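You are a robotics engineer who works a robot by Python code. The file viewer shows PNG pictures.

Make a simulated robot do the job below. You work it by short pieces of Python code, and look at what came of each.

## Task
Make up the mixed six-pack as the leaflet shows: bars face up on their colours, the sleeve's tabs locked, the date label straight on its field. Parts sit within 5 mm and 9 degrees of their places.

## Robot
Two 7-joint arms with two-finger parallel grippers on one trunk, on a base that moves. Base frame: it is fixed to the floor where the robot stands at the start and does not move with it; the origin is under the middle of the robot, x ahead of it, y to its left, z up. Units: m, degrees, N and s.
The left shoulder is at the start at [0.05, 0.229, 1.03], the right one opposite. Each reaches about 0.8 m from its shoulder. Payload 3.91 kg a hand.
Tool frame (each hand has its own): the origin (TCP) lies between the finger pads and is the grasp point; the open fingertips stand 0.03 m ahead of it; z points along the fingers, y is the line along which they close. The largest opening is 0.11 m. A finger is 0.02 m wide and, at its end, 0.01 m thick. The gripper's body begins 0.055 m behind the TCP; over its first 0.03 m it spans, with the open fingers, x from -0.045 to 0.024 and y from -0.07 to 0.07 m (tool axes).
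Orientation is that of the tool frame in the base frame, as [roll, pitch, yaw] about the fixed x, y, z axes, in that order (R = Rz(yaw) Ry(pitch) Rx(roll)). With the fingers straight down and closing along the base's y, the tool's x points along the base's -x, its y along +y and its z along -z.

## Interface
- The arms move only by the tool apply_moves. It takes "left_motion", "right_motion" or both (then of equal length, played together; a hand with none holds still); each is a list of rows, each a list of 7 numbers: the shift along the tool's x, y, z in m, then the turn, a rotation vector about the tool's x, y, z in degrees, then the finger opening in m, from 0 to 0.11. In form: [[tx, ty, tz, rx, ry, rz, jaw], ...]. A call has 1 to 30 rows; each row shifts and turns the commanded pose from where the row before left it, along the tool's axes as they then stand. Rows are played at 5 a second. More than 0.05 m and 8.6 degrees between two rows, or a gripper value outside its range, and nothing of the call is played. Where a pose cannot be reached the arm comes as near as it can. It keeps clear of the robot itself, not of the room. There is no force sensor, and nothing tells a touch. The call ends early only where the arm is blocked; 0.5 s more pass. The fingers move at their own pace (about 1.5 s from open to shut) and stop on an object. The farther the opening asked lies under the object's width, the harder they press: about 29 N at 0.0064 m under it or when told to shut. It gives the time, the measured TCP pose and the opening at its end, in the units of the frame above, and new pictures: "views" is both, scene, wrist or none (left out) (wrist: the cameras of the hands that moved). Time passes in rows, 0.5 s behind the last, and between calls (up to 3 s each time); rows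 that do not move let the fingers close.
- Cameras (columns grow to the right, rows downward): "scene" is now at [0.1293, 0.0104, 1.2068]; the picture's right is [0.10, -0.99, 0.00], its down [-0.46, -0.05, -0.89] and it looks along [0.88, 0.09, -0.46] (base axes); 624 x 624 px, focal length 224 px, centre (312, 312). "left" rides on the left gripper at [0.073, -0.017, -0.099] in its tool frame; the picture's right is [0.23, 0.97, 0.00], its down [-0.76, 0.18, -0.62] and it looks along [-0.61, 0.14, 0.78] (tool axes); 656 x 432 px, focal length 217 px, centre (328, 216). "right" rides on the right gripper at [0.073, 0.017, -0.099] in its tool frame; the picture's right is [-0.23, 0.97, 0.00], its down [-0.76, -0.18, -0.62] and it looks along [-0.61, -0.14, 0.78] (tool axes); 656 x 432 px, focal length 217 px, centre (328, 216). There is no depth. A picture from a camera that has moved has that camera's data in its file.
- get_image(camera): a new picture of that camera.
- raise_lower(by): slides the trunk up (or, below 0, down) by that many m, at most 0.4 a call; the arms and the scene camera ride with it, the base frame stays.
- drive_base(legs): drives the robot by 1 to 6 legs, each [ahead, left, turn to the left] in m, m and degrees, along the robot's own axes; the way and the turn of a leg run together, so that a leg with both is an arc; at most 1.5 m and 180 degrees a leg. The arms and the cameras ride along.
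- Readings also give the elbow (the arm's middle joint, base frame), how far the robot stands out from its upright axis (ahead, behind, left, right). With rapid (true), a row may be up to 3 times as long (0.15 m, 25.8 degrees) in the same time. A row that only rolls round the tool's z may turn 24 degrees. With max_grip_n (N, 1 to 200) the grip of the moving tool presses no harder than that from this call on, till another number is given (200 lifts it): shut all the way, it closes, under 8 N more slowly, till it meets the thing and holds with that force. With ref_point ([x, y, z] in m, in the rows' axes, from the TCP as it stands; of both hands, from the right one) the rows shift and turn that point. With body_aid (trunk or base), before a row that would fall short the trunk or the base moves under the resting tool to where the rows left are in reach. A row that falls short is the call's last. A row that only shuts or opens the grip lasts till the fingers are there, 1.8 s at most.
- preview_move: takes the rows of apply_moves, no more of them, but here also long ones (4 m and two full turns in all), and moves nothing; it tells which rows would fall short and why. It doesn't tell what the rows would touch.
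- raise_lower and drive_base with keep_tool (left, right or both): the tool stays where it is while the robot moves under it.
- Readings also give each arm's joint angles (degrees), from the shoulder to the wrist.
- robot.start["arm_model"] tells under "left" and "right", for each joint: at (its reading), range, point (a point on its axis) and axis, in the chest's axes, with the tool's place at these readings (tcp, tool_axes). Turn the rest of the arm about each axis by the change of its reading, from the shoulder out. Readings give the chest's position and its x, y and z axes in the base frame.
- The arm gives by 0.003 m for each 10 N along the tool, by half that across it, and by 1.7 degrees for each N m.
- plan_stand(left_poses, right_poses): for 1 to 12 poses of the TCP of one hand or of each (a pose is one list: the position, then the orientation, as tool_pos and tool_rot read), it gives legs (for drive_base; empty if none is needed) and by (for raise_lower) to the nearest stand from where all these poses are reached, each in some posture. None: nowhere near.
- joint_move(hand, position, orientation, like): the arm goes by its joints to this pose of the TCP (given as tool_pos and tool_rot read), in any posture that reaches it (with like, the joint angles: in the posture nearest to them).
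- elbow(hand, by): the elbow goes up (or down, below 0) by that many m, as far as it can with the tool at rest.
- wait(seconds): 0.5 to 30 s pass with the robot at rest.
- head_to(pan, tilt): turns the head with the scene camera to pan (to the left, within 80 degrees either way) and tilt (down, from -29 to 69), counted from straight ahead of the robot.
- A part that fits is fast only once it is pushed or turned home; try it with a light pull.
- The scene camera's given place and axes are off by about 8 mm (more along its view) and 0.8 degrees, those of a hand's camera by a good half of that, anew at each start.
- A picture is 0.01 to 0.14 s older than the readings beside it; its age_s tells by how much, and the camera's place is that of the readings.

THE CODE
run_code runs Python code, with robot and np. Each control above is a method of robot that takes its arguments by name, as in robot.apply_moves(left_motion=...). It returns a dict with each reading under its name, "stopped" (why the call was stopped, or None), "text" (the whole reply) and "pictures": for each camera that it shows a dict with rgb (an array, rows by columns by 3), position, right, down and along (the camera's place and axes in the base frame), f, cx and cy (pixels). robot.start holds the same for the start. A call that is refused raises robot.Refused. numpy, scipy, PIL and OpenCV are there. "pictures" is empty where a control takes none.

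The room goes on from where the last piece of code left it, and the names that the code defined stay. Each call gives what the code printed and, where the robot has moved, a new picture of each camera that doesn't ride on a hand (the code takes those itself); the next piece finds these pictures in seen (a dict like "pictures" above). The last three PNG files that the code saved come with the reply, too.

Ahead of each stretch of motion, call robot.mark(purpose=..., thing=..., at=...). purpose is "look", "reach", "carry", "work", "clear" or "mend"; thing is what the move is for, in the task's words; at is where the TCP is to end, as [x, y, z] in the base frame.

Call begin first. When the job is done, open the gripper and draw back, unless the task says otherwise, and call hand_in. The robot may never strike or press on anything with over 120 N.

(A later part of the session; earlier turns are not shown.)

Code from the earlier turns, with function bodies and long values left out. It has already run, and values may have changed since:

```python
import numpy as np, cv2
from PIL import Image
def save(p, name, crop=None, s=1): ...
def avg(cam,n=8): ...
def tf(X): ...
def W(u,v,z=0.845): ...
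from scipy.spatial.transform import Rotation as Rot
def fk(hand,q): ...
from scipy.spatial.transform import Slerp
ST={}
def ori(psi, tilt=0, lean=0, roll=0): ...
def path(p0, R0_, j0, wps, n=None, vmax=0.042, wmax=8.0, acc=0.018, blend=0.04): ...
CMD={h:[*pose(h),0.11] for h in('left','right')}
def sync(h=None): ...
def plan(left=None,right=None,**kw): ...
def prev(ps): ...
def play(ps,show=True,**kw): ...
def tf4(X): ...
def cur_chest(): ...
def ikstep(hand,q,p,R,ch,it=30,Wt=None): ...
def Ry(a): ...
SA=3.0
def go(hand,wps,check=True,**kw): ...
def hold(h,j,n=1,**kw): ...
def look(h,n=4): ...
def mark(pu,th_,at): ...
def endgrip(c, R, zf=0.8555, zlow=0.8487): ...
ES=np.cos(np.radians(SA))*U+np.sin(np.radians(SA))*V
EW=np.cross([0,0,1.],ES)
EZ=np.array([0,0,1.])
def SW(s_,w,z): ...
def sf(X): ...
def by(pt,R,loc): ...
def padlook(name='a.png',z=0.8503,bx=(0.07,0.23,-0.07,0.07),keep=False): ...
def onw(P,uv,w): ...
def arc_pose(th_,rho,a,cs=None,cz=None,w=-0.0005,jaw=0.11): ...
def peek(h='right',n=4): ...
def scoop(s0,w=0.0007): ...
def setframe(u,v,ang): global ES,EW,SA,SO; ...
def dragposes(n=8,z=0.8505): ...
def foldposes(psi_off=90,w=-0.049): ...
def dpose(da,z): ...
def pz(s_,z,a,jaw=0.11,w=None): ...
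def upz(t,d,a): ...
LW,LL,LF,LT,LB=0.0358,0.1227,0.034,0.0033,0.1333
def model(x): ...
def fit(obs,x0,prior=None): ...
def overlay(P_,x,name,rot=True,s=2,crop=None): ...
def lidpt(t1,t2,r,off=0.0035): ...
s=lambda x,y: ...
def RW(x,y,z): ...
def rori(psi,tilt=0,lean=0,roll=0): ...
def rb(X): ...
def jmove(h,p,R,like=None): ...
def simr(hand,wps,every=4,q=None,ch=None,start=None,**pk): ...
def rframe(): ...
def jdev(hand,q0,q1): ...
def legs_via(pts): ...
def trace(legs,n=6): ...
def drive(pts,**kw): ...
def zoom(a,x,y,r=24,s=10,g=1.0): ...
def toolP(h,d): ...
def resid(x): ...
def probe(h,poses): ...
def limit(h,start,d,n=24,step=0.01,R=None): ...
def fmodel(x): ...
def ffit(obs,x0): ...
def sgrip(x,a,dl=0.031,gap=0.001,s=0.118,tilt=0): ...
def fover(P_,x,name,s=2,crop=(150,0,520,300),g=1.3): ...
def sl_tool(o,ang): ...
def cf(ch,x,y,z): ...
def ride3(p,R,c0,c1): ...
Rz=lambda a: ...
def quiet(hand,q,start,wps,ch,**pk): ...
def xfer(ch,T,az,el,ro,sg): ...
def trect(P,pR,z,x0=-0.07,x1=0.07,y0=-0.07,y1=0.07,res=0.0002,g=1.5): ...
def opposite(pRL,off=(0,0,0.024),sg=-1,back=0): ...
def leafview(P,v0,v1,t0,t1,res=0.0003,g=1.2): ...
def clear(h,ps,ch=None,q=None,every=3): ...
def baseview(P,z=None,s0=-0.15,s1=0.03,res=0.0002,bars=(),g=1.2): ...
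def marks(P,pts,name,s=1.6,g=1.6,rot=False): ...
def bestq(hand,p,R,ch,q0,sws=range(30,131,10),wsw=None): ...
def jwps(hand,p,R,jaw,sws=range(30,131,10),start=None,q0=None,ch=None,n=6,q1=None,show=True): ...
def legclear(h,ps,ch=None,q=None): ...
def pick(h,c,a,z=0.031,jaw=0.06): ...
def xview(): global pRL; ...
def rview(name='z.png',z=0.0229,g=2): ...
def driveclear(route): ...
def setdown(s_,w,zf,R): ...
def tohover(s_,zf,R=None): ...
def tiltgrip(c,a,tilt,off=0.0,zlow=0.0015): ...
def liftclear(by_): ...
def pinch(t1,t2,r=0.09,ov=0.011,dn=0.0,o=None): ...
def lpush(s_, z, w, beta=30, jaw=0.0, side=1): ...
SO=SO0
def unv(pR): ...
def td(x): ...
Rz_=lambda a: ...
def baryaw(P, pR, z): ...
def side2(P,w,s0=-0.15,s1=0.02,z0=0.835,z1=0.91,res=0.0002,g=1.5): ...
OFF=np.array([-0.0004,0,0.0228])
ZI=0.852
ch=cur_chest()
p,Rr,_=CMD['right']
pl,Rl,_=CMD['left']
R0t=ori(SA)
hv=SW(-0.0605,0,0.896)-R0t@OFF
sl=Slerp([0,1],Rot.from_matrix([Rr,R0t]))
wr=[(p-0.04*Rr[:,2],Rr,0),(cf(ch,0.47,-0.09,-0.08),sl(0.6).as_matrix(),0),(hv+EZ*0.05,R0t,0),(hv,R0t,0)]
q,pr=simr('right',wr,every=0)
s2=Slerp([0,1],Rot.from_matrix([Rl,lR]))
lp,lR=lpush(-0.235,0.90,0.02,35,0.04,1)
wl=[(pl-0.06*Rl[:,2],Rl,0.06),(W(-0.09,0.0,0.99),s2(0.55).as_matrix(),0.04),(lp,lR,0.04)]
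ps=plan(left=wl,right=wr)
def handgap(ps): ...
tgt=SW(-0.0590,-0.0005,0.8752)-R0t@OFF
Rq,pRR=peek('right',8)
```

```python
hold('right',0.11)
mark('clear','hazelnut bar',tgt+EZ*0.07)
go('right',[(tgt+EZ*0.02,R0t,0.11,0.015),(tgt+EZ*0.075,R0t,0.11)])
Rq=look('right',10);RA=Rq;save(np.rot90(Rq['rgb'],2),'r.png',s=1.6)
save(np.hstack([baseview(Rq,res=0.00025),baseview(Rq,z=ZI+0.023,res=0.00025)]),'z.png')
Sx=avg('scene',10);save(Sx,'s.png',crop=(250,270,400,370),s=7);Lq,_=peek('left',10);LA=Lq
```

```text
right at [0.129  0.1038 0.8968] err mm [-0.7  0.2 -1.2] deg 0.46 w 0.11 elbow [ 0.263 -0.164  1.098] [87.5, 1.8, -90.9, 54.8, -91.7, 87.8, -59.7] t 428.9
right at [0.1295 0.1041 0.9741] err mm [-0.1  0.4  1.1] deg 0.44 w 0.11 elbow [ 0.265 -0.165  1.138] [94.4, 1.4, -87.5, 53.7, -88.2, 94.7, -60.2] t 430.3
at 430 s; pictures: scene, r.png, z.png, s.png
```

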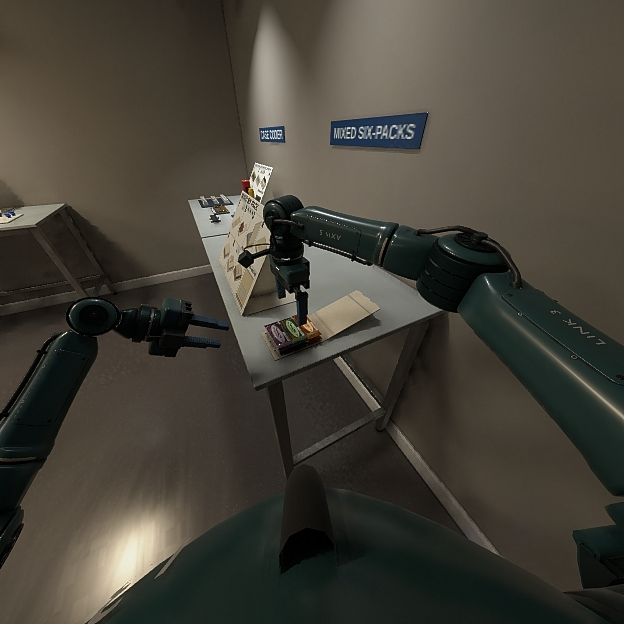

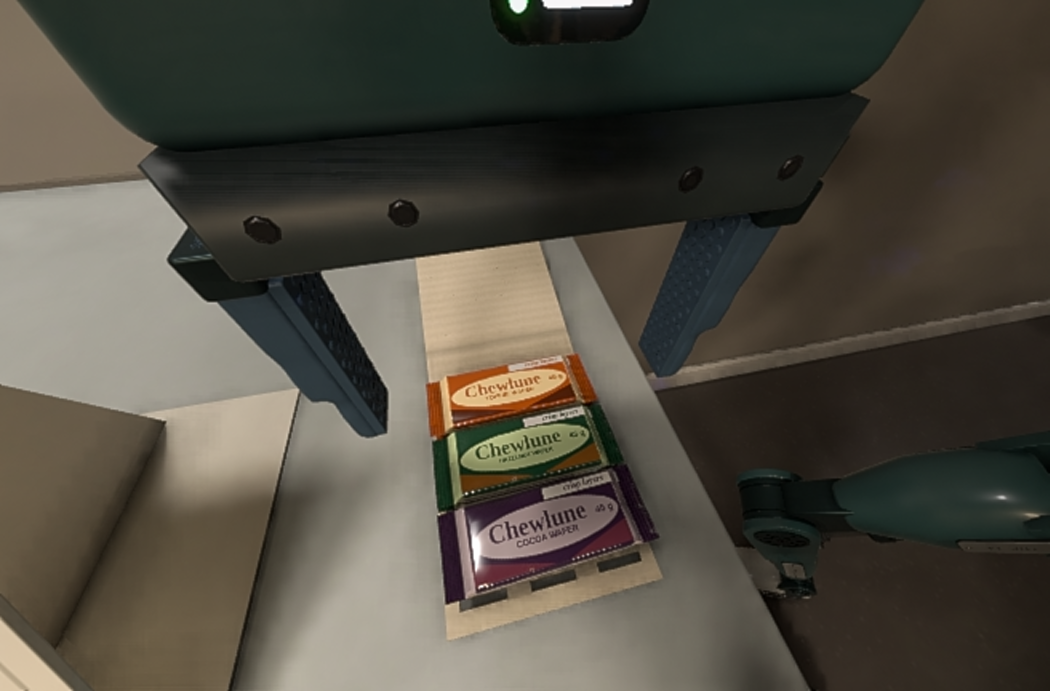

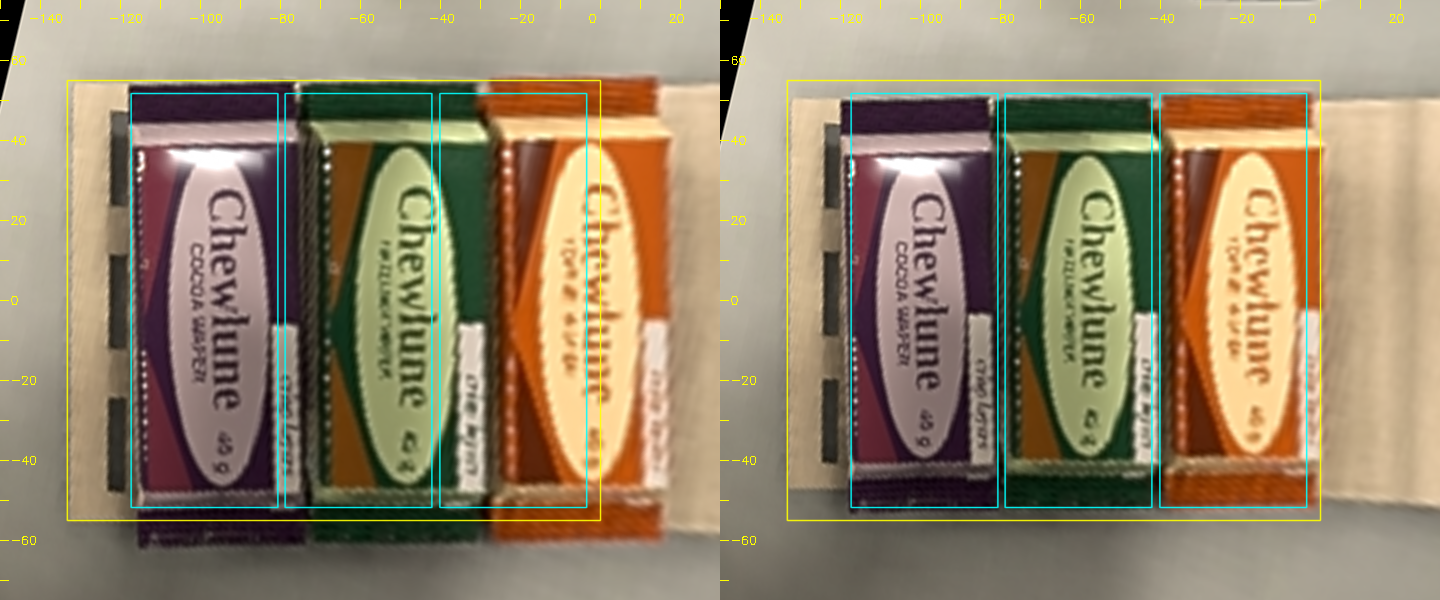

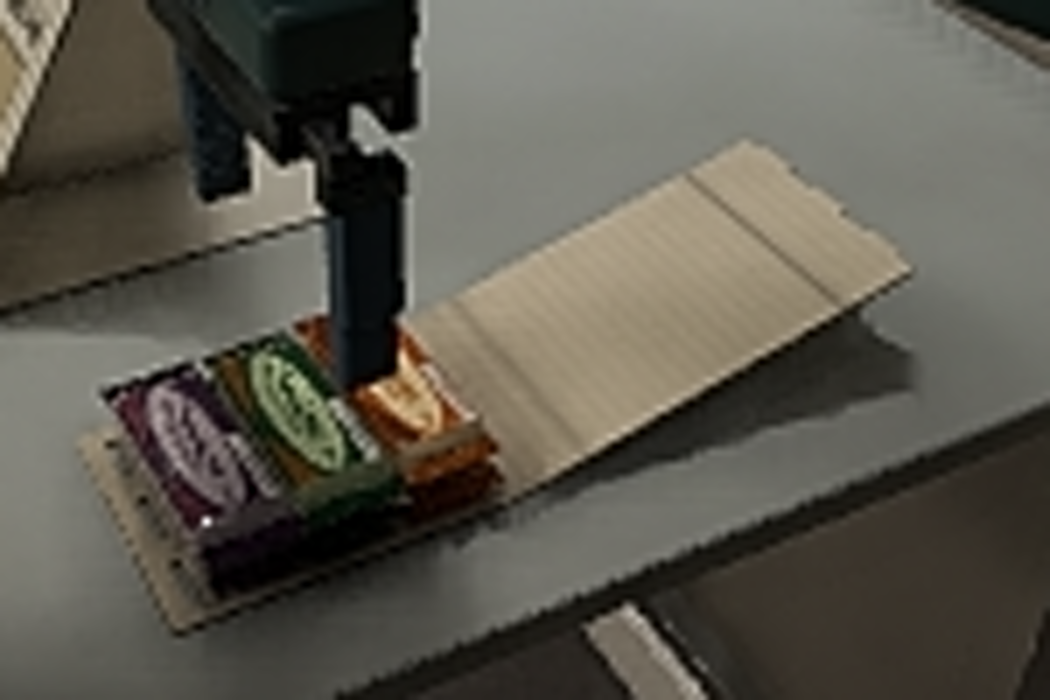

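```python
setframe(0.190,0.1047,0.8);sync('left');ch=cur_chest()
pp,RPi=pinch(14,0,r=0.10,ov=0.010);pre=pp-EW*0.04+EZ*0.004
q1=bestq('right',pre-EW*0.02+EZ*0.03,RPi,ch,np.array([47,58,-81,107,-59,-37,22]),sws=[90,100])
wr0=jwps('right',pre-EW*0.02+EZ*0.03,RPi,0.02,q1=q1)
for w in wr0: print(tf(w[0]),tf(w[0]+w[1]@[0,0,0.03]))
wr=wr0+[(pre,RPi,0.02)];q,pr=simr('right',wr,every=3,blend=0.04);clear('right',pr)
def hand_pts(p,R,j):
    K=[[x,s_*(j/2+t),z] for x in(-0.01,0.01) for s_ in(-1,1) for t,z in((0.01,0.03),(0.016,0.003),(0.02,-0.045))]+[[x,y,z] for x in(-0.045,0.024) for y,z in((0.07,-0.055),(-0.07,-0.055),(0.08,-0.1),(-0.08,-0.1))]+[[x,y,z] for x in(0.055,0.1) for y in(-0.04,0.04) for z in(-0.08,-0.125)]
    return np.array(K)@R.T+p
def tclear(ps):
    return [round(float(min(np.linalg.norm([max(-0.005-u,0),max(-v,0),max(z-0.850,0.76-z,0)]) for u,v,z in map(tf4,hand_pts(*w)))),3) for w in ps]
def lidclear(ps):
    out=[]
    for w in ps:
        X=np.array([sf(k) for k in hand_pts(*w)]);top=np.where(X[:,0]<0,0.883,0.853+np.clip(X[:,0],0,0.19)*0.26)
        out.append(round(float(np.sqrt(np.maximum(0,np.maximum(X[:,0]-0.19,-0.135-X[:,0]))**2+np.maximum(0,abs(X[:,1])-0.055)**2+np.maximum(0,X[:,2]-top)**2).min()),3))
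    return out
print(tclear(pr));print(lidclear(pr))
```

```text
aim q [ 39.  67. -71. 118. -57. -32.  17.]
[0.121 0.113 0.92 ] [0.111 0.118 0.892]
[0.124 0.11  0.896] [0.107 0.121 0.874]
[0.15  0.097 0.892] [0.13  0.115 0.878]
[0.197 0.072 0.898] [0.181 0.096 0.891]
[0.259 0.03  0.907] [0.249 0.059 0.905]
[ 0.324 -0.028  0.918] [0.323 0.002 0.918]
0 [ 0.557  0.011 -0.146] [ 93.   2. -87.  55. -88.  93. -58.] e 0.0000 elb [ 0.36 -0.22  0.02] dq 2
3 [ 0.561  0.019 -0.187] [ 84.  11. -82.  64. -86.  78. -48.] e 0.0000 elb [ 0.36 -0.27 -0.03] dq 6
6 [ 0.56   0.017 -0.21 ] [ 75.  20. -76.  72. -84.  62. -37.] e 0.0000 elb [ 0.34 -0.32 -0.07] dq 5
9 [ 0.559  0.002 -0.219] [ 66.  28. -71.  81. -83.  47. -26.] e 0.0000 elb [ 0.31 -0.36 -0.11] dq 5
12 [ 0.556 -0.028 -0.219] [ 56.  36. -67.  89. -81.  32. -14.] e 0.0000 elb [ 0.27 -0.4  -0.14] dq 5
15 [ 0.551 -0.073 -0.214] [ 48.  44. -64.  98. -82.  15.   2.] e 0.0000 elb [ 0.23 -0.43 -0.15] dq 6
18 [ 0.538 -0.132 -0.206] [  26.   46.  -42.  106. -116.   10.   43.] e 0.0000 elb [ 0.16 -0.44 -0.19] dq 15
21 [ 0.514 -0.203 -0.197] [   0.   33.  -11.  116. -132.   17.   58.] e 0.0000 elb [ 0.07 -0.39 -0.26] dq 9
24 [ 0.526 -0.213 -0.225] [  -0.   29.  -11.  111. -133.   13.   59.] e 0.0000 elb [ 0.07 -0.38 -0.27] dq 2
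maxerr 0.0000 limmargin 22 rows 25
leaflet 0.059 table 0.000 max u 0.483
[0.086, 0.072, 0.055, 0.041, 0.032, 0.027, 0.023, 0.017, 0.014, 0.014, 0.013, 0.01, 0.002, 0.0, 0.0, 0.0, 0.0, 0.01, 0.018, 0.026, 0.034, 0.04, 0.04, 0.022, 0.011]
[0.053, 0.039, 0.022, 0.008, 0.0, 0.0, 0.0, 0.0, 0.0, 0.0, 0.0, 0.0, 0.0, 0.0, 0.0, 0.006, 0.013, 0.01, 0.014, 0.014, 0.023, 0.038, 0.045, 0.035, 0.03]
at 430 s; pictures: none, as the robot has not moved
```

```python
FOLD=[(35,10),(60,26),(80,46),(89,66),(90,87)]
def tryway(hz,back,sw,lift=(0,0,0,0,0)):
    mid=pre-EW*back+EZ*hz;q1=bestq('right',mid,RPi,ch,np.array([60,58,-95,107,-59,-45,22]),sws=[sw])
    w0=jwps('right',mid,RPi,0.02,q1=q1,show=False);w0=[(w[0]+EZ*l,w[1],w[2]) for w,l in zip(w0,list(lift)+[0])]
    wr=w0+[(pre-EW*0.02+EZ*0.01,RPi,0.02),(pre,RPi,0.02)];q,me,mm,md,n,pts=quiet('right',ST['right_joint angles'],CMD['right'],wr,ch,blend=0.04);pr=path(*CMD['right'],wr,blend=0.04)
    mu=-9;qq=ST['right_joint angles']
    for p,R,_ in pr: qq,e,pt=ikstep('right',qq,p,R,ch);mu=max(mu,tf(pt[3])[0])
    q2,*i2=quiet('right',q,(pre,RPi,0),[(pp,RPi,0)]+[(*pinch(a,b,0.10,0.01),0) for a,b in FOLD],ch)
    print(hz,back,sw,q1.round(0),'->',q.round(0),'m%.0f dq%.0f n%d u%.2f'%(mm,md,n,mu),'tab',min(tclear(pr[:-3])),'lid',min(lidclear(pr)),'| fold',q2.round(0),np.round(i2[:3],3));return wr
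for hz in(0.10,0.14):
    for sw in(70,90):
        for lift in((0,0,0,0,0),(0.04,0.05,0.04,0.025,0.01)): tryway(hz,0.03,sw,lift)
```

```text
0.1 0.03 70 [ 104.   70. -134.  127.  -48.  -43.   27.] -> [   1.   35.  -16.  111. -155.    9.   86.] m9 dq13 n27 u0.44 tab 0.06 lid 0.03 | fold [ -12.  -20.  -20.  112. -164.   21. -125.] [5.0000e-03 8.0000e-02 1.4561e+01]
0.1 0.03 70 [ 104.   70. -134.  127.  -48.  -43.   27.] -> [   2.   35.  -17.  111. -158.    9.   89.] m6 dq13 n27 u0.45 tab 0.072 lid 0.03 | fold [ -12.  -20.  -20.  112. -164.   21. -125.] [5.0000e-03 1.3400e-01 1.4589e+01]
0.1 0.03 90 [ 46.  74. -69. 127. -39. -31.   5.] -> [ 57.  63. -94. 111. -63. -40.  28.] m19 dq19 n27 u0.47 tab 0.047 lid 0.018 | fold [  90.   10. -136.  112.  -23.  -88. -135.] [ 0.    10.894 11.092]
0.1 0.03 90 [ 46.  74. -69. 127. -39. -31.   5.] -> [   1.   33.  -14.  111. -146.   11.   74.] m18 dq27 n27 u0.44 tab 0.065 lid 0.03 | fold [ -12.  -20.  -20.  112. -164.   21. -125.] [5.0000e-03 1.4000e-01 1.4568e+01]
0.14 0.03 70 [ 119.   70. -142.  130.  -40.  -41.   25.] -> [   2.   36.  -17.  111. -164.    9.   95.] m0 dq13 n28 u0.45 tab 0.072 lid 0.03 | fold [ -12.  -20.  -20.  112. -164.   21. -125.] [5.0000e-03 1.3500e-01 1.4567e+01]
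0.14 0.03 70 [ 119.   70. -142.  130.  -40.  -41.   25.] -> [   2.   36.  -17.  111. -163.    9.   94.] m1 dq14 n28 u0.45 tab 0.072 lid 0.03 | fold [ -12.  -20.  -20.  112. -164.   21. -125.] [5.0000e-03 1.3600e-01 1.4567e+01]
0.14 0.03 90 [ 57.  76. -72. 130. -27. -31.  -1.] -> [  66.   62. -106.  111.  -62.  -44.   31.] m15 dq25 n28 u0.47 tab 0.066 lid 0.03 | fold [  95.    4. -142.  112.  -18.  -91. -128.] [ 0.     4.726 10.72 ]
0.14 0.03 90 [ 57.  76. -72. 130. -27. -31.  -1.] -> [   1.   34.  -16.  111. -153.   10.   83.] m11 dq29 n28 u0.45 tab 0.071 lid 0.03 | fold [ -12.  -20.  -20.  112. -164.   21. -125.] [5.0000e-03 1.3400e-01 1.4589e+01]
at 430 s; pictures: none, as the robot has not moved
```

```python
q0=np.array(ST['right_joint angles'])
for hz,sw in((0.10,100),(0.10,110),(0.13,100),(0.13,110),(0.13,120)):
    mid=pre-EW*0.025+EZ*hz;q1=bestq('right',mid,RPi,ch,np.array([40,58,-65,107,-40,-30,0]),sws=[sw])
    F_=[fk('right',q0+(q1-q0)*t) for t in np.linspace(0,1,25)];pr=[(ch[0]+ch[1]@f[0],ch[1]@f[1],0.11) for f in F_];mu=max(tf(ch[0]+ch[1]@f[2][3])[0] for f in F_)
    wr=[(pre-EW*0.02+EZ*0.01,RPi,0.02),(pre,RPi,0.02)];q,*i1=quiet('right',q1,(mid,RPi,0),wr,ch)
    q2,*i2=quiet('right',q,(pre,RPi,0),[(pp,RPi,0)]+[(*pinch(a,b,0.10,0.01),0) for a,b in FOLD],ch)
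    print(hz,sw,q1.round(0),'u%.2f'%mu,'tab',min(tclear(pr)),'lid',min(lidclear(pr)),q.round(0),tf(i1[4][3]),'| fold',q2.round(0),np.round(i2[:3],3))
```

```text
0.1 100 [ 26.  68. -45. 126. -29. -26. -10.] u0.45 tab 0.047 lid 0.019 [ 13.  52. -38. 111. -54. -17.  -1.] [ 0.4   -0.488  0.921] | fold [  70.   24. -114.  112.  -36.  -76. -156.] [ 0.    15.833  8.935]
0.1 110 [ 14.  61. -29. 126. -14. -23. -31.] u0.42 tab 0.054 lid 0.024 [  6.  44. -26. 111. -30. -10. -32.] [ 0.367 -0.496  0.887] | fold [  62.   26. -105.  112.  -39.  -71. -163.] [0.    9.13  7.883]
0.13 100 [ 31.  70. -44. 128. -18. -27. -17.] u0.45 tab 0.059 lid 0.028 [ 11.  50. -36. 111. -51. -15.  -5.] [ 0.393 -0.49   0.914] | fold [  69.   24. -113.  112.  -37.  -76. -157.] [ 0.    14.981  8.711]
0.13 110 [ 17.  63. -28. 128.  -4. -25. -37.] u0.43 tab 0.062 lid 0.033 [  5.  43. -25. 111. -24.  -9. -39.] [ 0.362 -0.497  0.882] | fold [  59.   27. -102.  112.  -40.  -70. -165.] [0.    7.364 7.577]
0.13 120 [ 11.  55. -17. 128.  11. -26. -58.] u0.41 tab 0.066 lid 0.037 [  3.  39. -21. 111.  -3.  -8. -63.] [ 0.347 -0.497  0.87 ] | fold [  50.   28.  -92.  112.  -43.  -64. -172.] [0.    0.116 6.361]
at 430 s; pictures: none, as the robot has not moved
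```

```python
mid=pre-EW*0.025+EZ*0.12;q1=bestq('right',mid,RPi,ch,np.array([40,58,-65,107,-40,-30,0]),sws=[92]);print(q1.round(0))
mark('reach','lid of the sleeve',pp)
jmove('right',mid,RPi,like=q1)
Rq=look('right',6);save(Rq,'r0.png',s=1.5)
wr=[(pre-EW*0.022+EZ*0.02,RPi,0.02),(pre,RPi,0.02)]
wl=[(*lpush(-0.137,0.877,0.015,35,0.04,1),0.04)]
ps=plan(left=wl,right=wr);simr('right',wr,every=3);print(tclear(ps['right']),tclear(ps['left']));prev(ps);
```

```text
[ 47.  74. -66. 128. -30. -30.  -1.]
right None [ 0.503 -0.224  1.008] [53.1, 74.5, -71.9, 127.5, -31.9, -30.4, 2.0] elbow [ 0.132 -0.524  1.056] t 433.6
0 [ 0.504 -0.224 -0.118] [ 51.  74. -72. 126. -36. -31.   5.] e 0.0000 elb [ 0.14 -0.52 -0.06] dq 4
3 [ 0.51  -0.22  -0.206] [ 39.  66. -72. 116. -60. -33.  19.] e 0.0000 elb [ 0.14 -0.5  -0.11] dq 6
5 [ 0.526 -0.213 -0.225] [ 39.  62. -72. 110. -63. -32.  21.] e 0.0000 elb [ 0.16 -0.49 -0.12] dq 2
maxerr 0.0000 limmargin 18 rows 6
[0.085, 0.07, 0.05, 0.035, 0.02, 0.011] [0.053, 0.037, 0.028, 0.023, 0.02, 0.019]
every row is in reach
at 434 s; pictures: scene, r0.png
```

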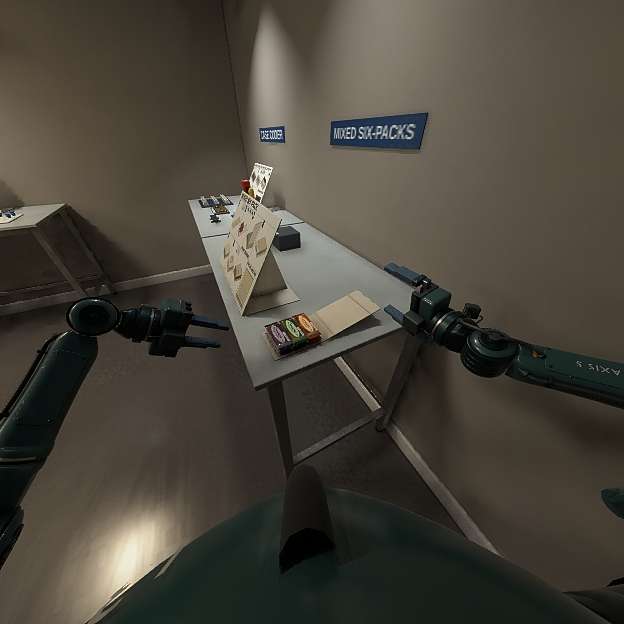

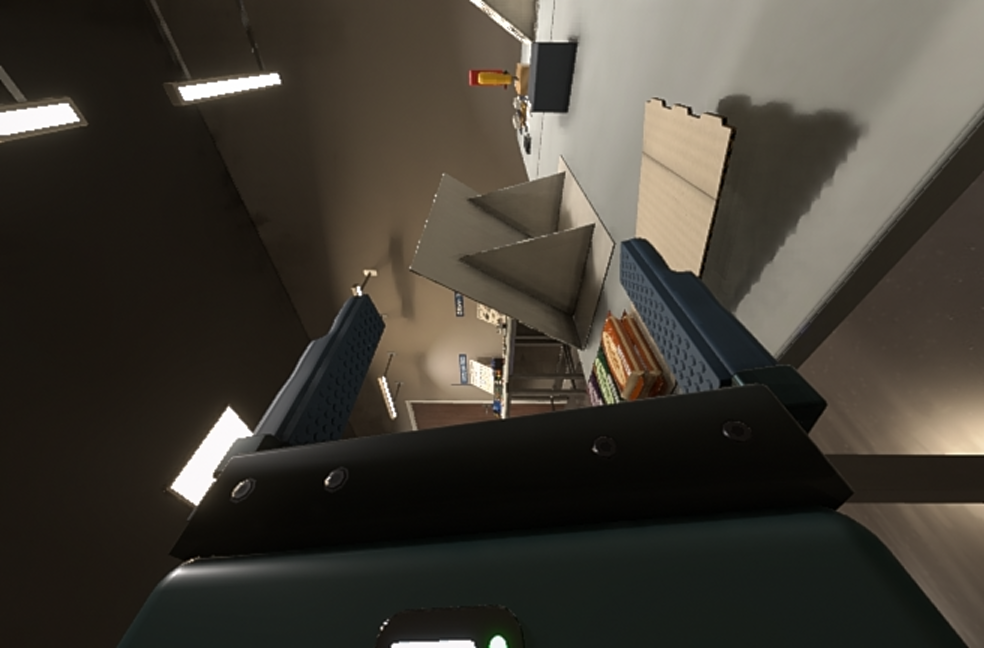

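```python
import inspect
PS=robot.get_image(camera='scene')['pictures']['scene']
save(PS,'s.png',s=1.6)
PR,pRr=peek('right');PL,pRl=peek('left')
save(PR,'r.png',s=1.6);save(PL,'l.png',s=1.6)
print(sf(pRr[0]),sf(pRl[0]))
```

```text
[ 0.1336 -0.1397  1.0083] [-0.25    0.0191  0.93  ]
at 434 s; pictures: s.png, r.png, l.png
```

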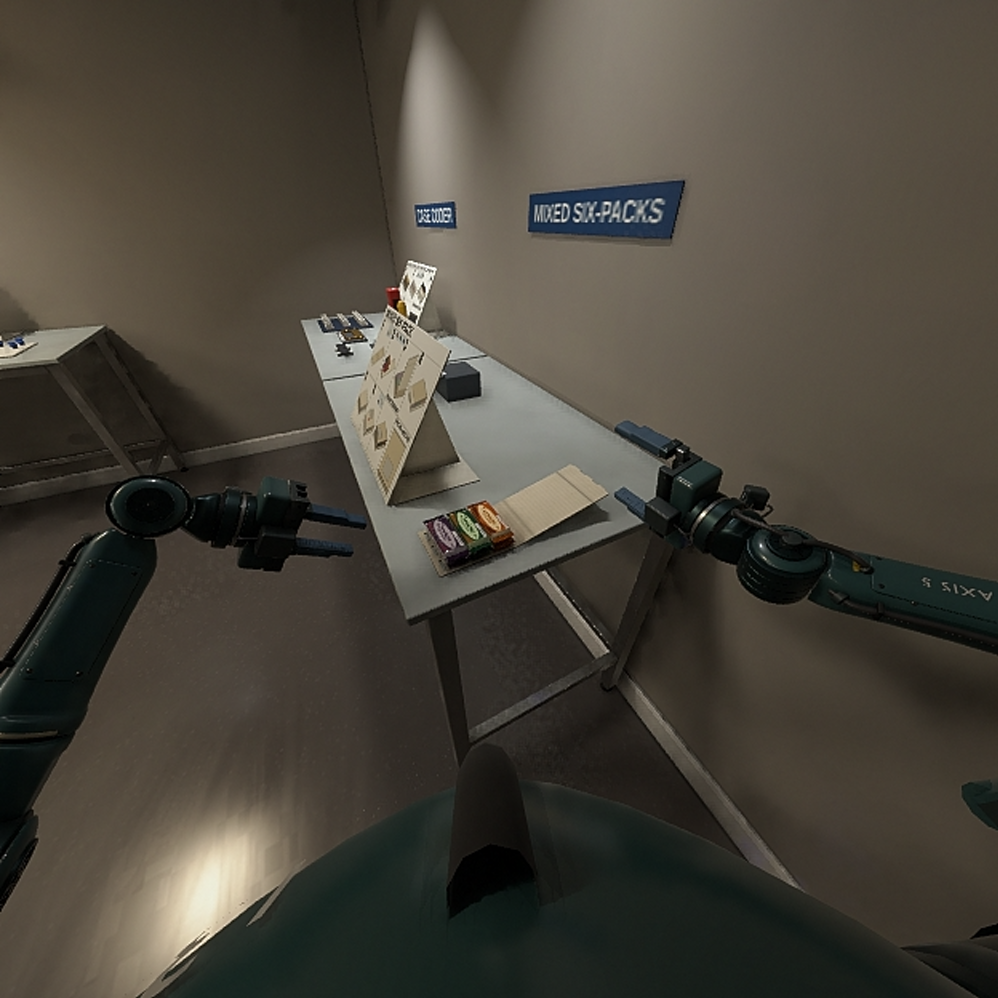

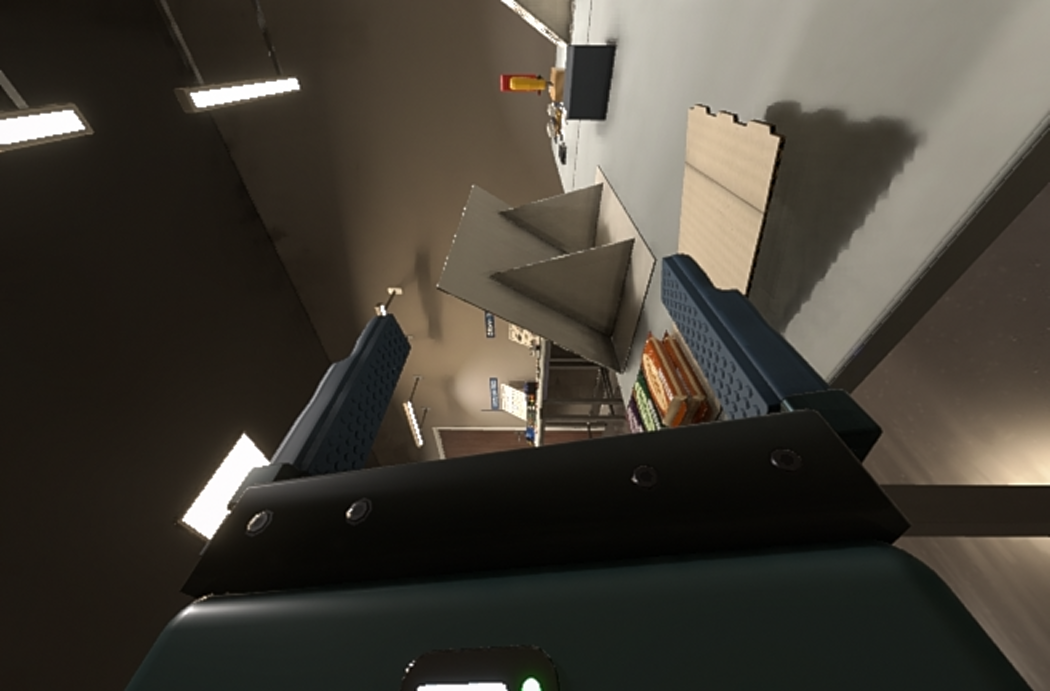

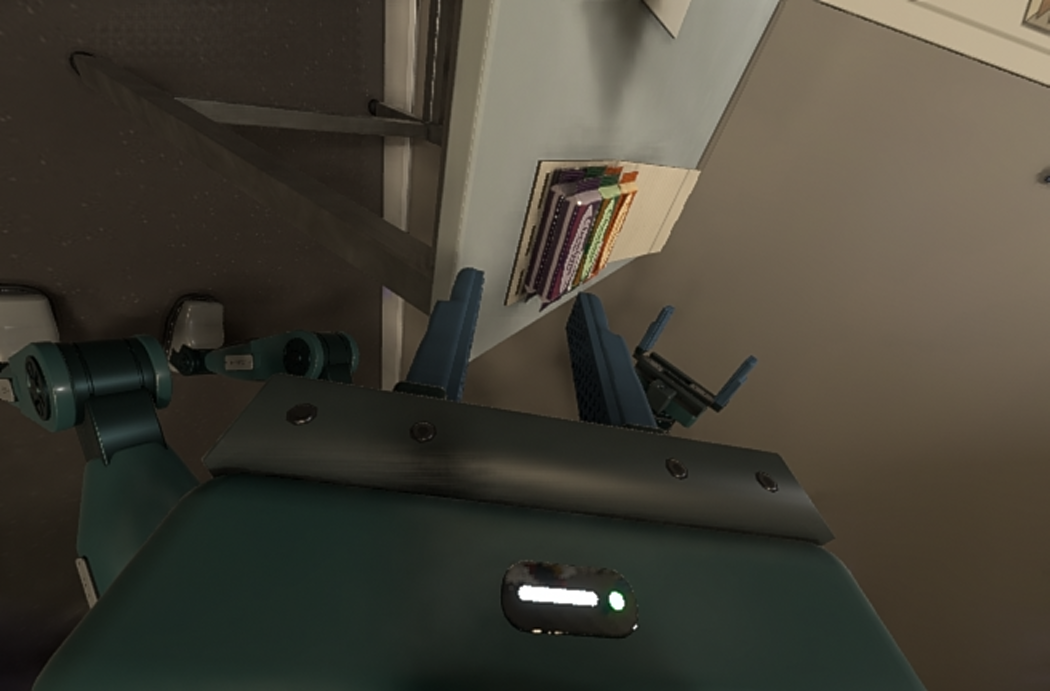

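```python
x0=np.array([0.190,0.1047,0.8,14,0,0])
overlay(PR,x0,'r.png',rot=False,s=4,crop=(380,40,540,290))
overlay(PL,x0,'l.png',rot=False,s=5,crop=(300,80,460,210))
overlay(PS,x0,'s.png',rot=False,s=7,crop=(250,275,400,375))
print(LW,LL,LF,LB)
```

```text
0.0358 0.1227 0.034 0.1333
at 434 s; pictures: r.png, l.png, s.png
```

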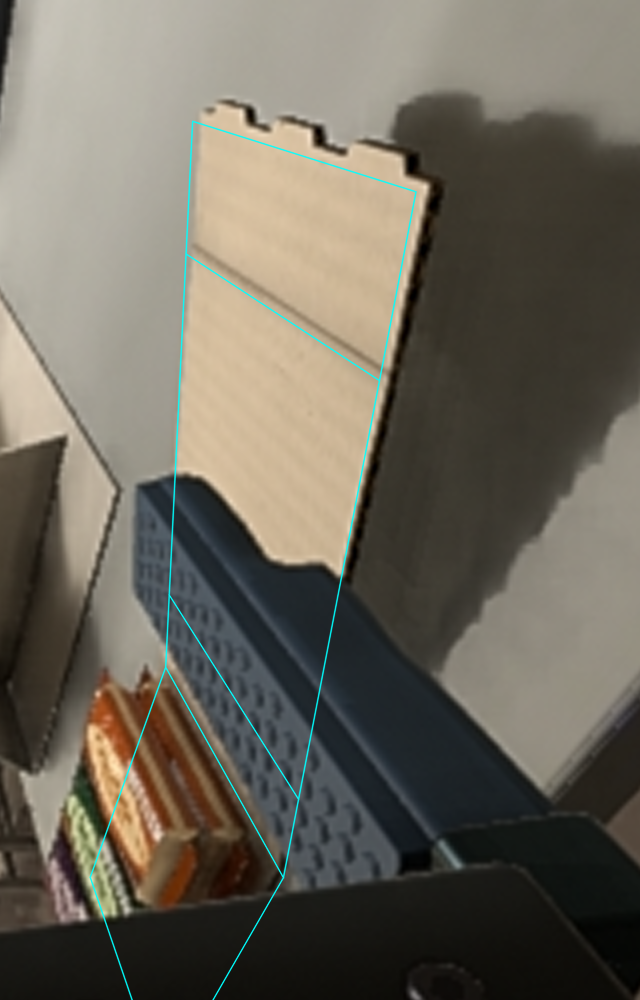

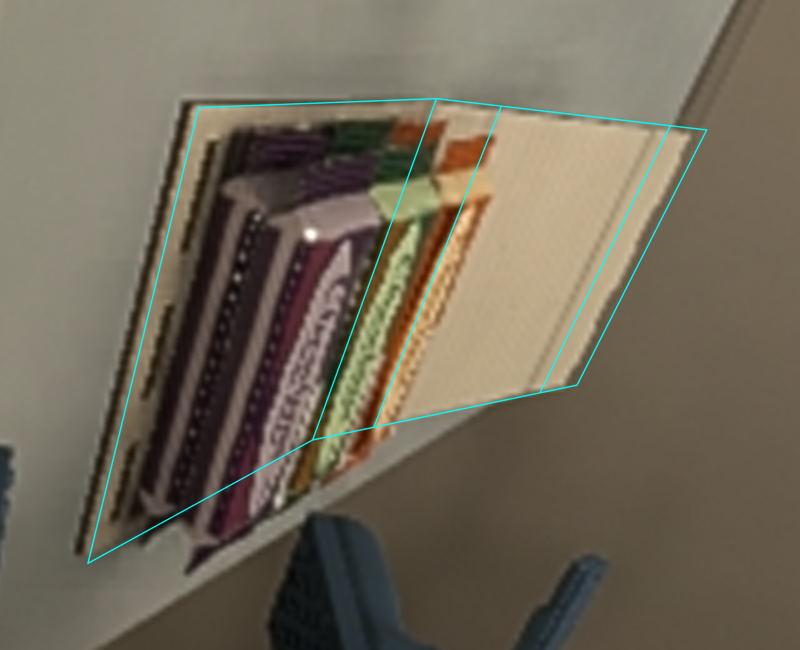

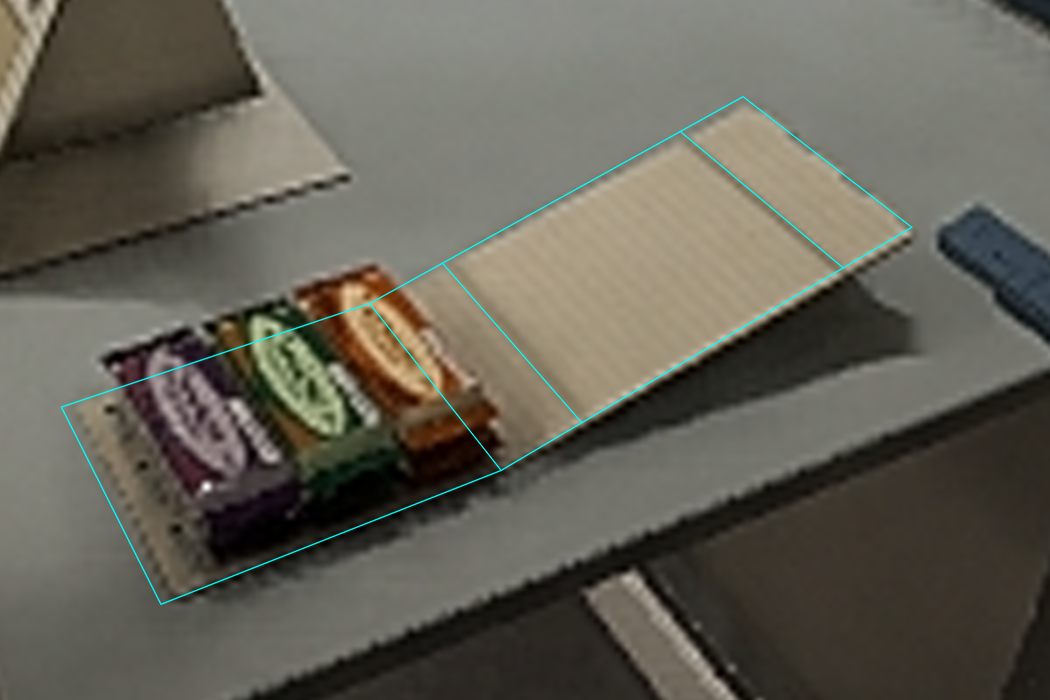

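```python
print(len(ps['right']),len(ps['left']))
print('right end',sf(ps['right'][-1][0]),ps['right'][-1][2],'left end',sf(ps['left'][-1][0]),ps['left'][-1][2])
print(lidclear(ps['right']));print(tclear(ps['right']));print(tclear(ps['left']))
r=prev(ps)
```

```text
6 6
right end [ 0.1318 -0.1147  0.8879] 0.02 left end [-0.1499  0.015   0.9104] 0.04
[0.071, 0.062, 0.054, 0.048, 0.036, 0.03]
[0.085, 0.07, 0.05, 0.035, 0.02, 0.011]
[0.053, 0.037, 0.028, 0.023, 0.02, 0.019]
every row is in reach
at 434 s; pictures: scene
```

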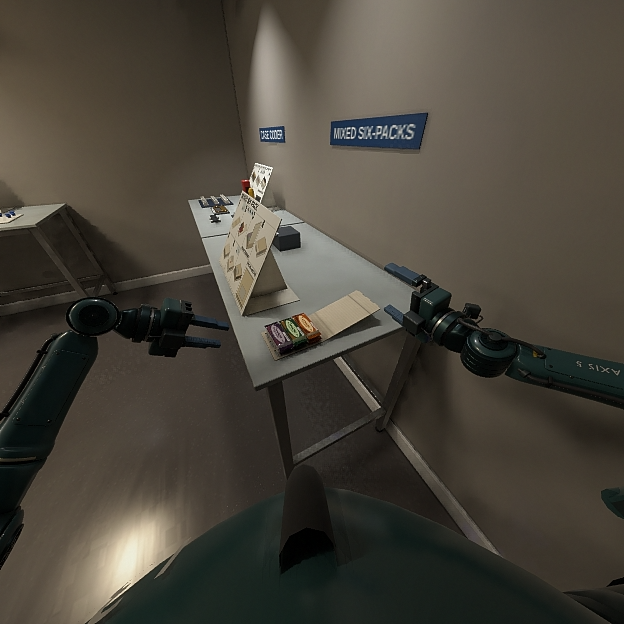

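```python
ps=plan(left=wl,right=wr,vmax=0.028,acc=0.010)
ps['right']=[(p,R,0.02) for p,R,j in ps['right']]
print(len(ps['right']))
mark('reach','lid of the sleeve',ps['right'][-1][0])
r=play(ps,max_grip_n=200)
PR=look('right');PL=look('left');PS=robot.get_image(camera='scene')['pictures']['scene']
overlay(PR,x0,'r.png',rot=False,s=2)
overlay(PL,x0,'l.png',rot=False,s=2)
print(sf(CMD['right'][0]),sf(CMD['left'][0]))
```

```text
8
left at [0.0413 0.1168 0.9106] err mm [ 1.3 -0.8  0.2] deg 0.22 w 0.04 elbow [-0.315 -0.069  0.89 ] [34.7, 24.5, -22.6, 96.9, 70.8, -74.0, -125.7] t 435.6
right at [ 0.3214 -0.0087  0.8866] err mm [-1.9 -0.6 -1.3] deg 0.35 w 0.0209 elbow [ 0.438 -0.455  0.984] [37.0, 61.4, -70.3, 110.3, -63.8, -31.3, 21.0] t 435.6
[ 0.1297 -0.1145  0.8876] [-0.1503  0.0143  0.912 ]
at 436 s; pictures: scene, r.png, l.png
```

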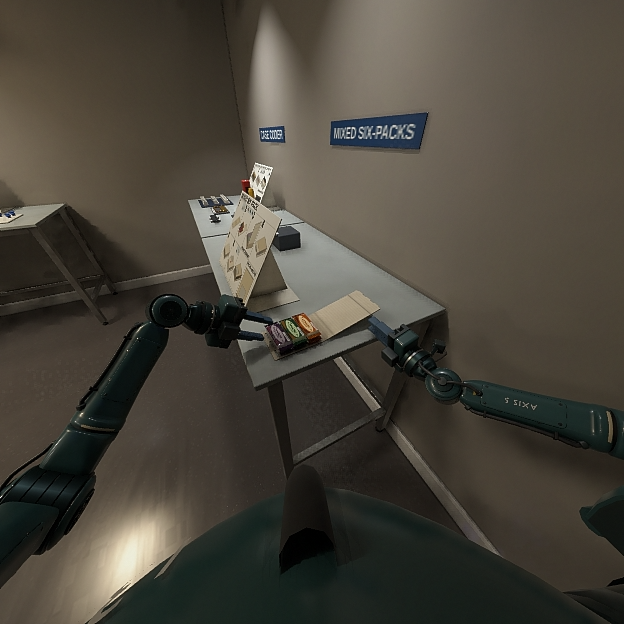

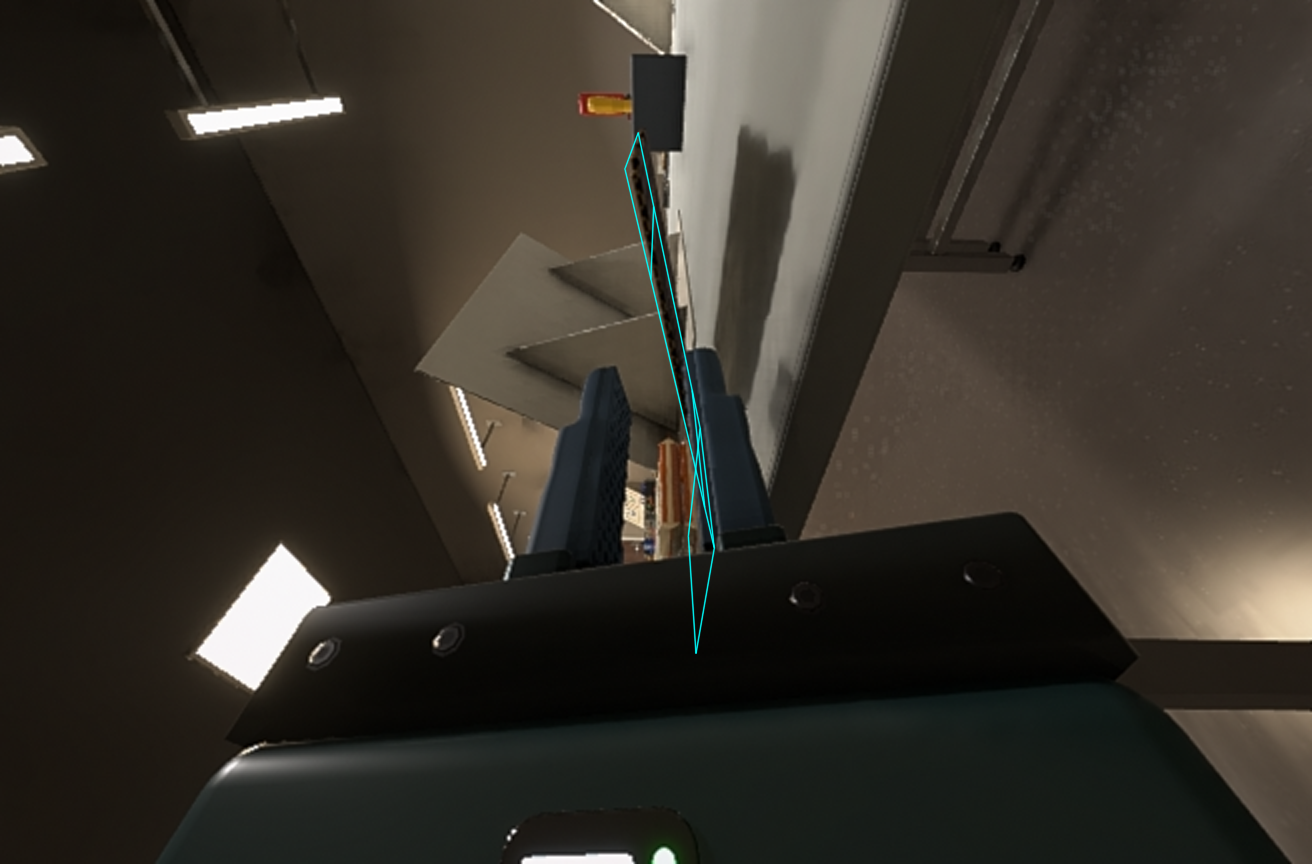

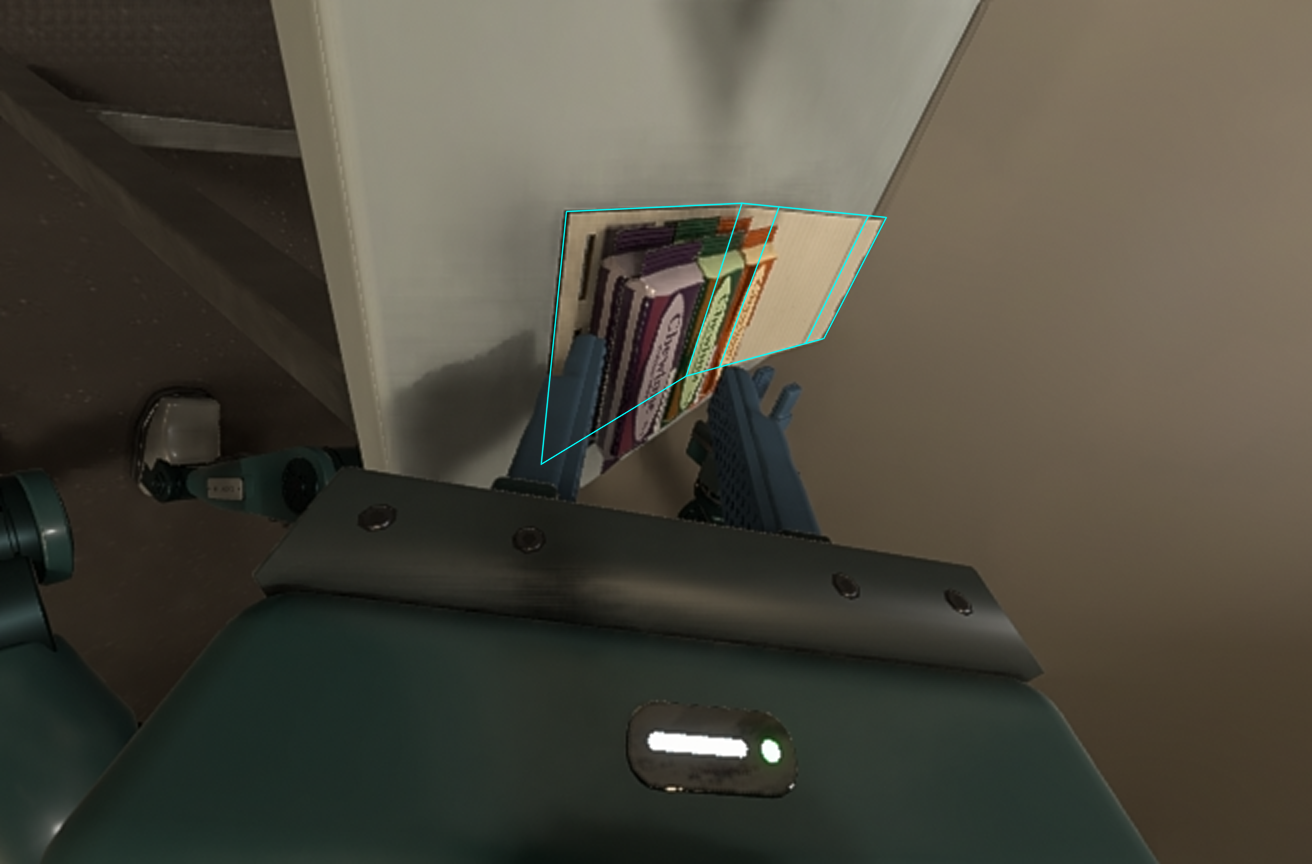

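```python
def drawside(im,pts,s0,z1,res,col=(0,255,255)):
    for a_,b_ in zip(pts[:-1],pts[1:]):
        cv2.line(im,(int((a_[0]-s0)/res),int((z1-a_[1])/res)),(int((b_[0]-s0)/res),int((z1-b_[1])/res)),col,1,cv2.LINE_AA)
    return im
def prof(t1,t2,t3,o=(0,ZI-0.001)):
    d=lambda t:np.array([np.cos(np.radians(t)),np.sin(np.radians(t))])
    c1=np.array(o);c2=c1+LW*d(t1);c3=c2+LL*d(t1+t2);c4=c3+LF*d(t1+t2+t3)
    return [c1-[LB,0],c1,c2,c3,c4]
im=side2(PR,-0.055,s0=0.0,s1=0.21,z0=0.84,z1=0.92,res=0.00015,g=2.0)
im2=drawside(im.copy(),prof(14,0,0),0.0,0.92,0.00015)
Image.fromarray(np.vstack([im,im2])).save('r.png')
save(PL,'l.png',crop=(260,90,400,250),s=6)
print(sf(PR['position']),sf(PL['position']))
```

```text
[ 0.2083 -0.2061  0.889 ] [-0.2447  0.0903  0.9549]
at 436 s; pictures: r.png, l.png
```

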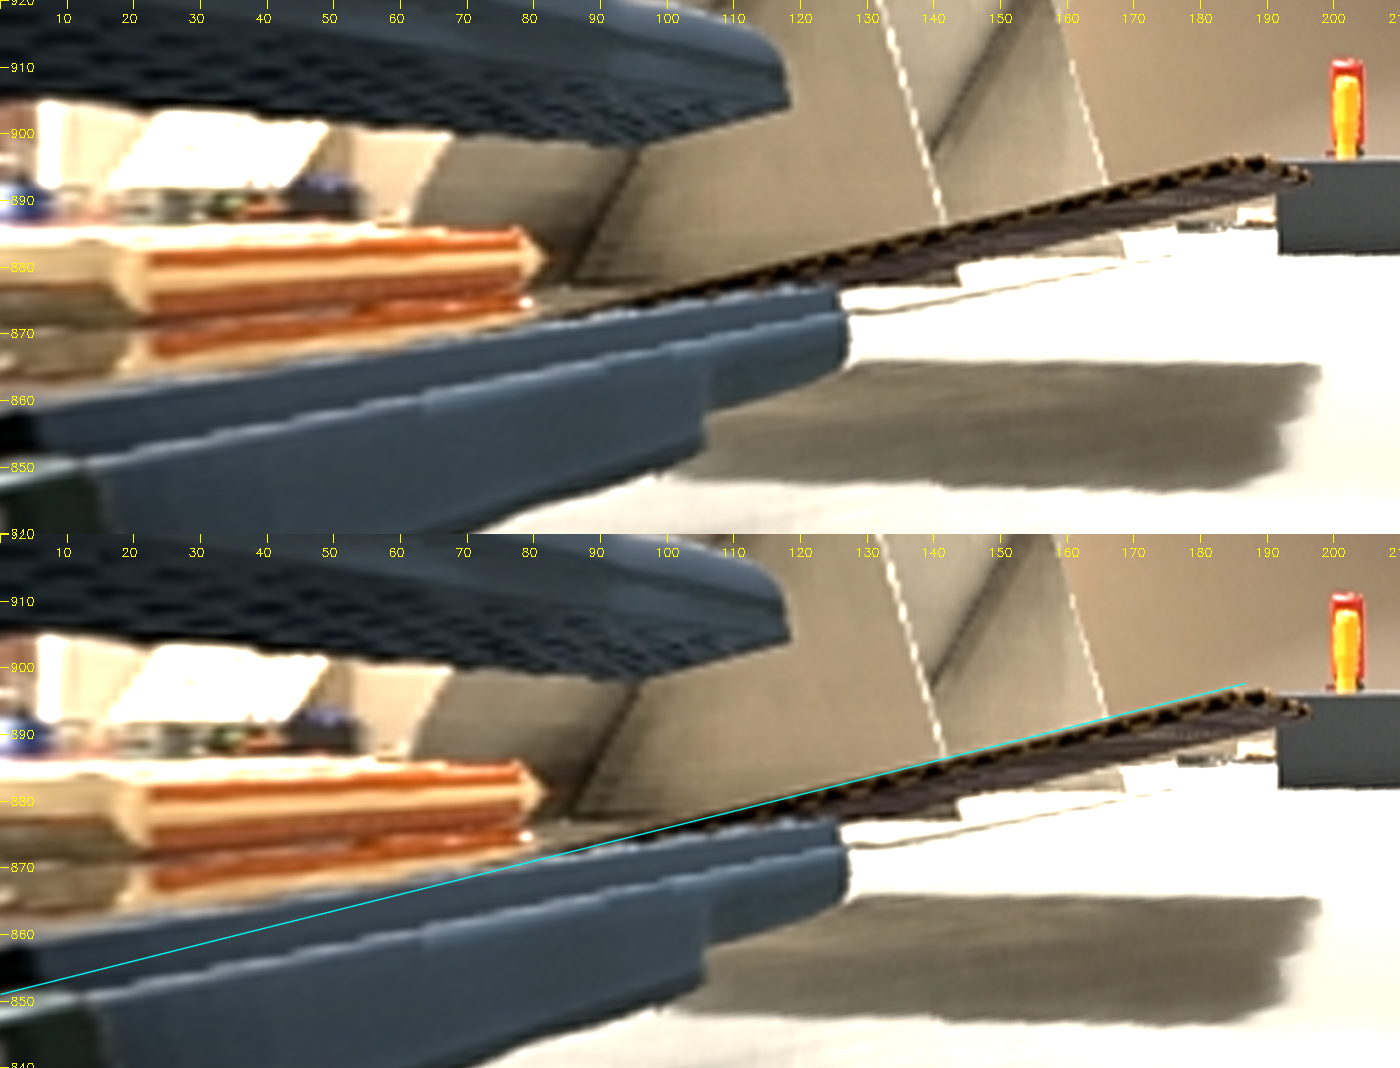

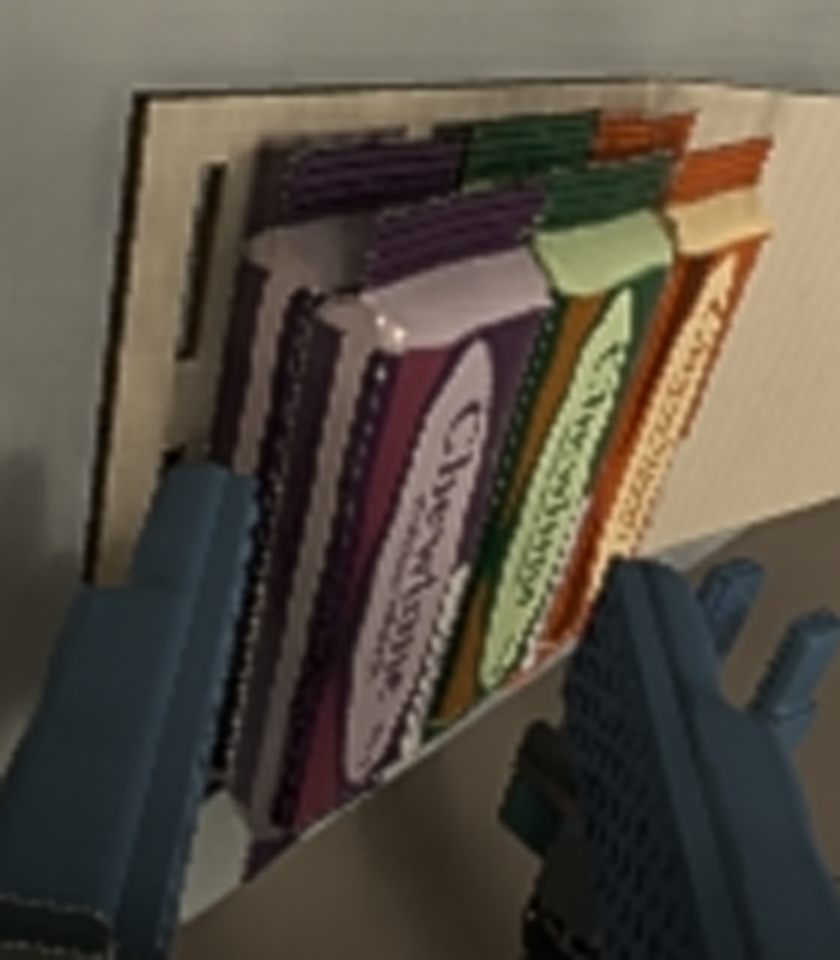

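```python
def topv(P,z,s0=-0.145,s1=-0.06,w0=-0.065,w1=0.065,res=0.00015,g=1.6):
    ss=np.arange(s0,s1,res);ws=np.arange(w1,w0,-res);a_,b_=np.meshgrid(ss,ws);X=SO+a_[...,None]*ES+b_[...,None]*EW+z*EZ;d=X-P['position'];zz=d@P['along']
    mx=(P['cx']+P['f']*(d@P['right'])/zz-0.5).astype(np.float32);my=(P['cy']+P['f']*(d@P['down'])/zz-0.5).astype(np.float32)
    im=cv2.remap((np.asarray(P['rgb'])*g).astype(np.float32),mx,my,cv2.INTER_CUBIC).clip(0,255).astype(np.uint8)
    for k in range(int(np.ceil(s0*100)),int(np.floor(s1*100))+1):
        x=int(round((k/100-s0)/res));cv2.line(im,(x,0),(x,8),(255,255,0),1);cv2.putText(im,'%d'%(k*10),(x-16,22),0,0.4,(255,255,0),1)
        for m in range(int(np.ceil(w0*100)),int(np.floor(w1*100))+1): cv2.circle(im,(x,int(round((w1-m/100)/res))),1,(0,255,255),-1)
    for k in range(int(np.ceil(w0*100)),int(np.floor(w1*100))+1):
        y=int(round((w1-k/100)/res));cv2.line(im,(0,y),(8,y),(255,255,0),1);cv2.putText(im,'%d'%(k*10),(10,y+4),0,0.4,(255,255,0),1)
    return im
Image.fromarray(np.hstack([topv(PL,z,s1=-0.08) for z in (0.852,0.860,0.875)])).save('l.png')
```

```text
at 436 s; pictures: l.png
```

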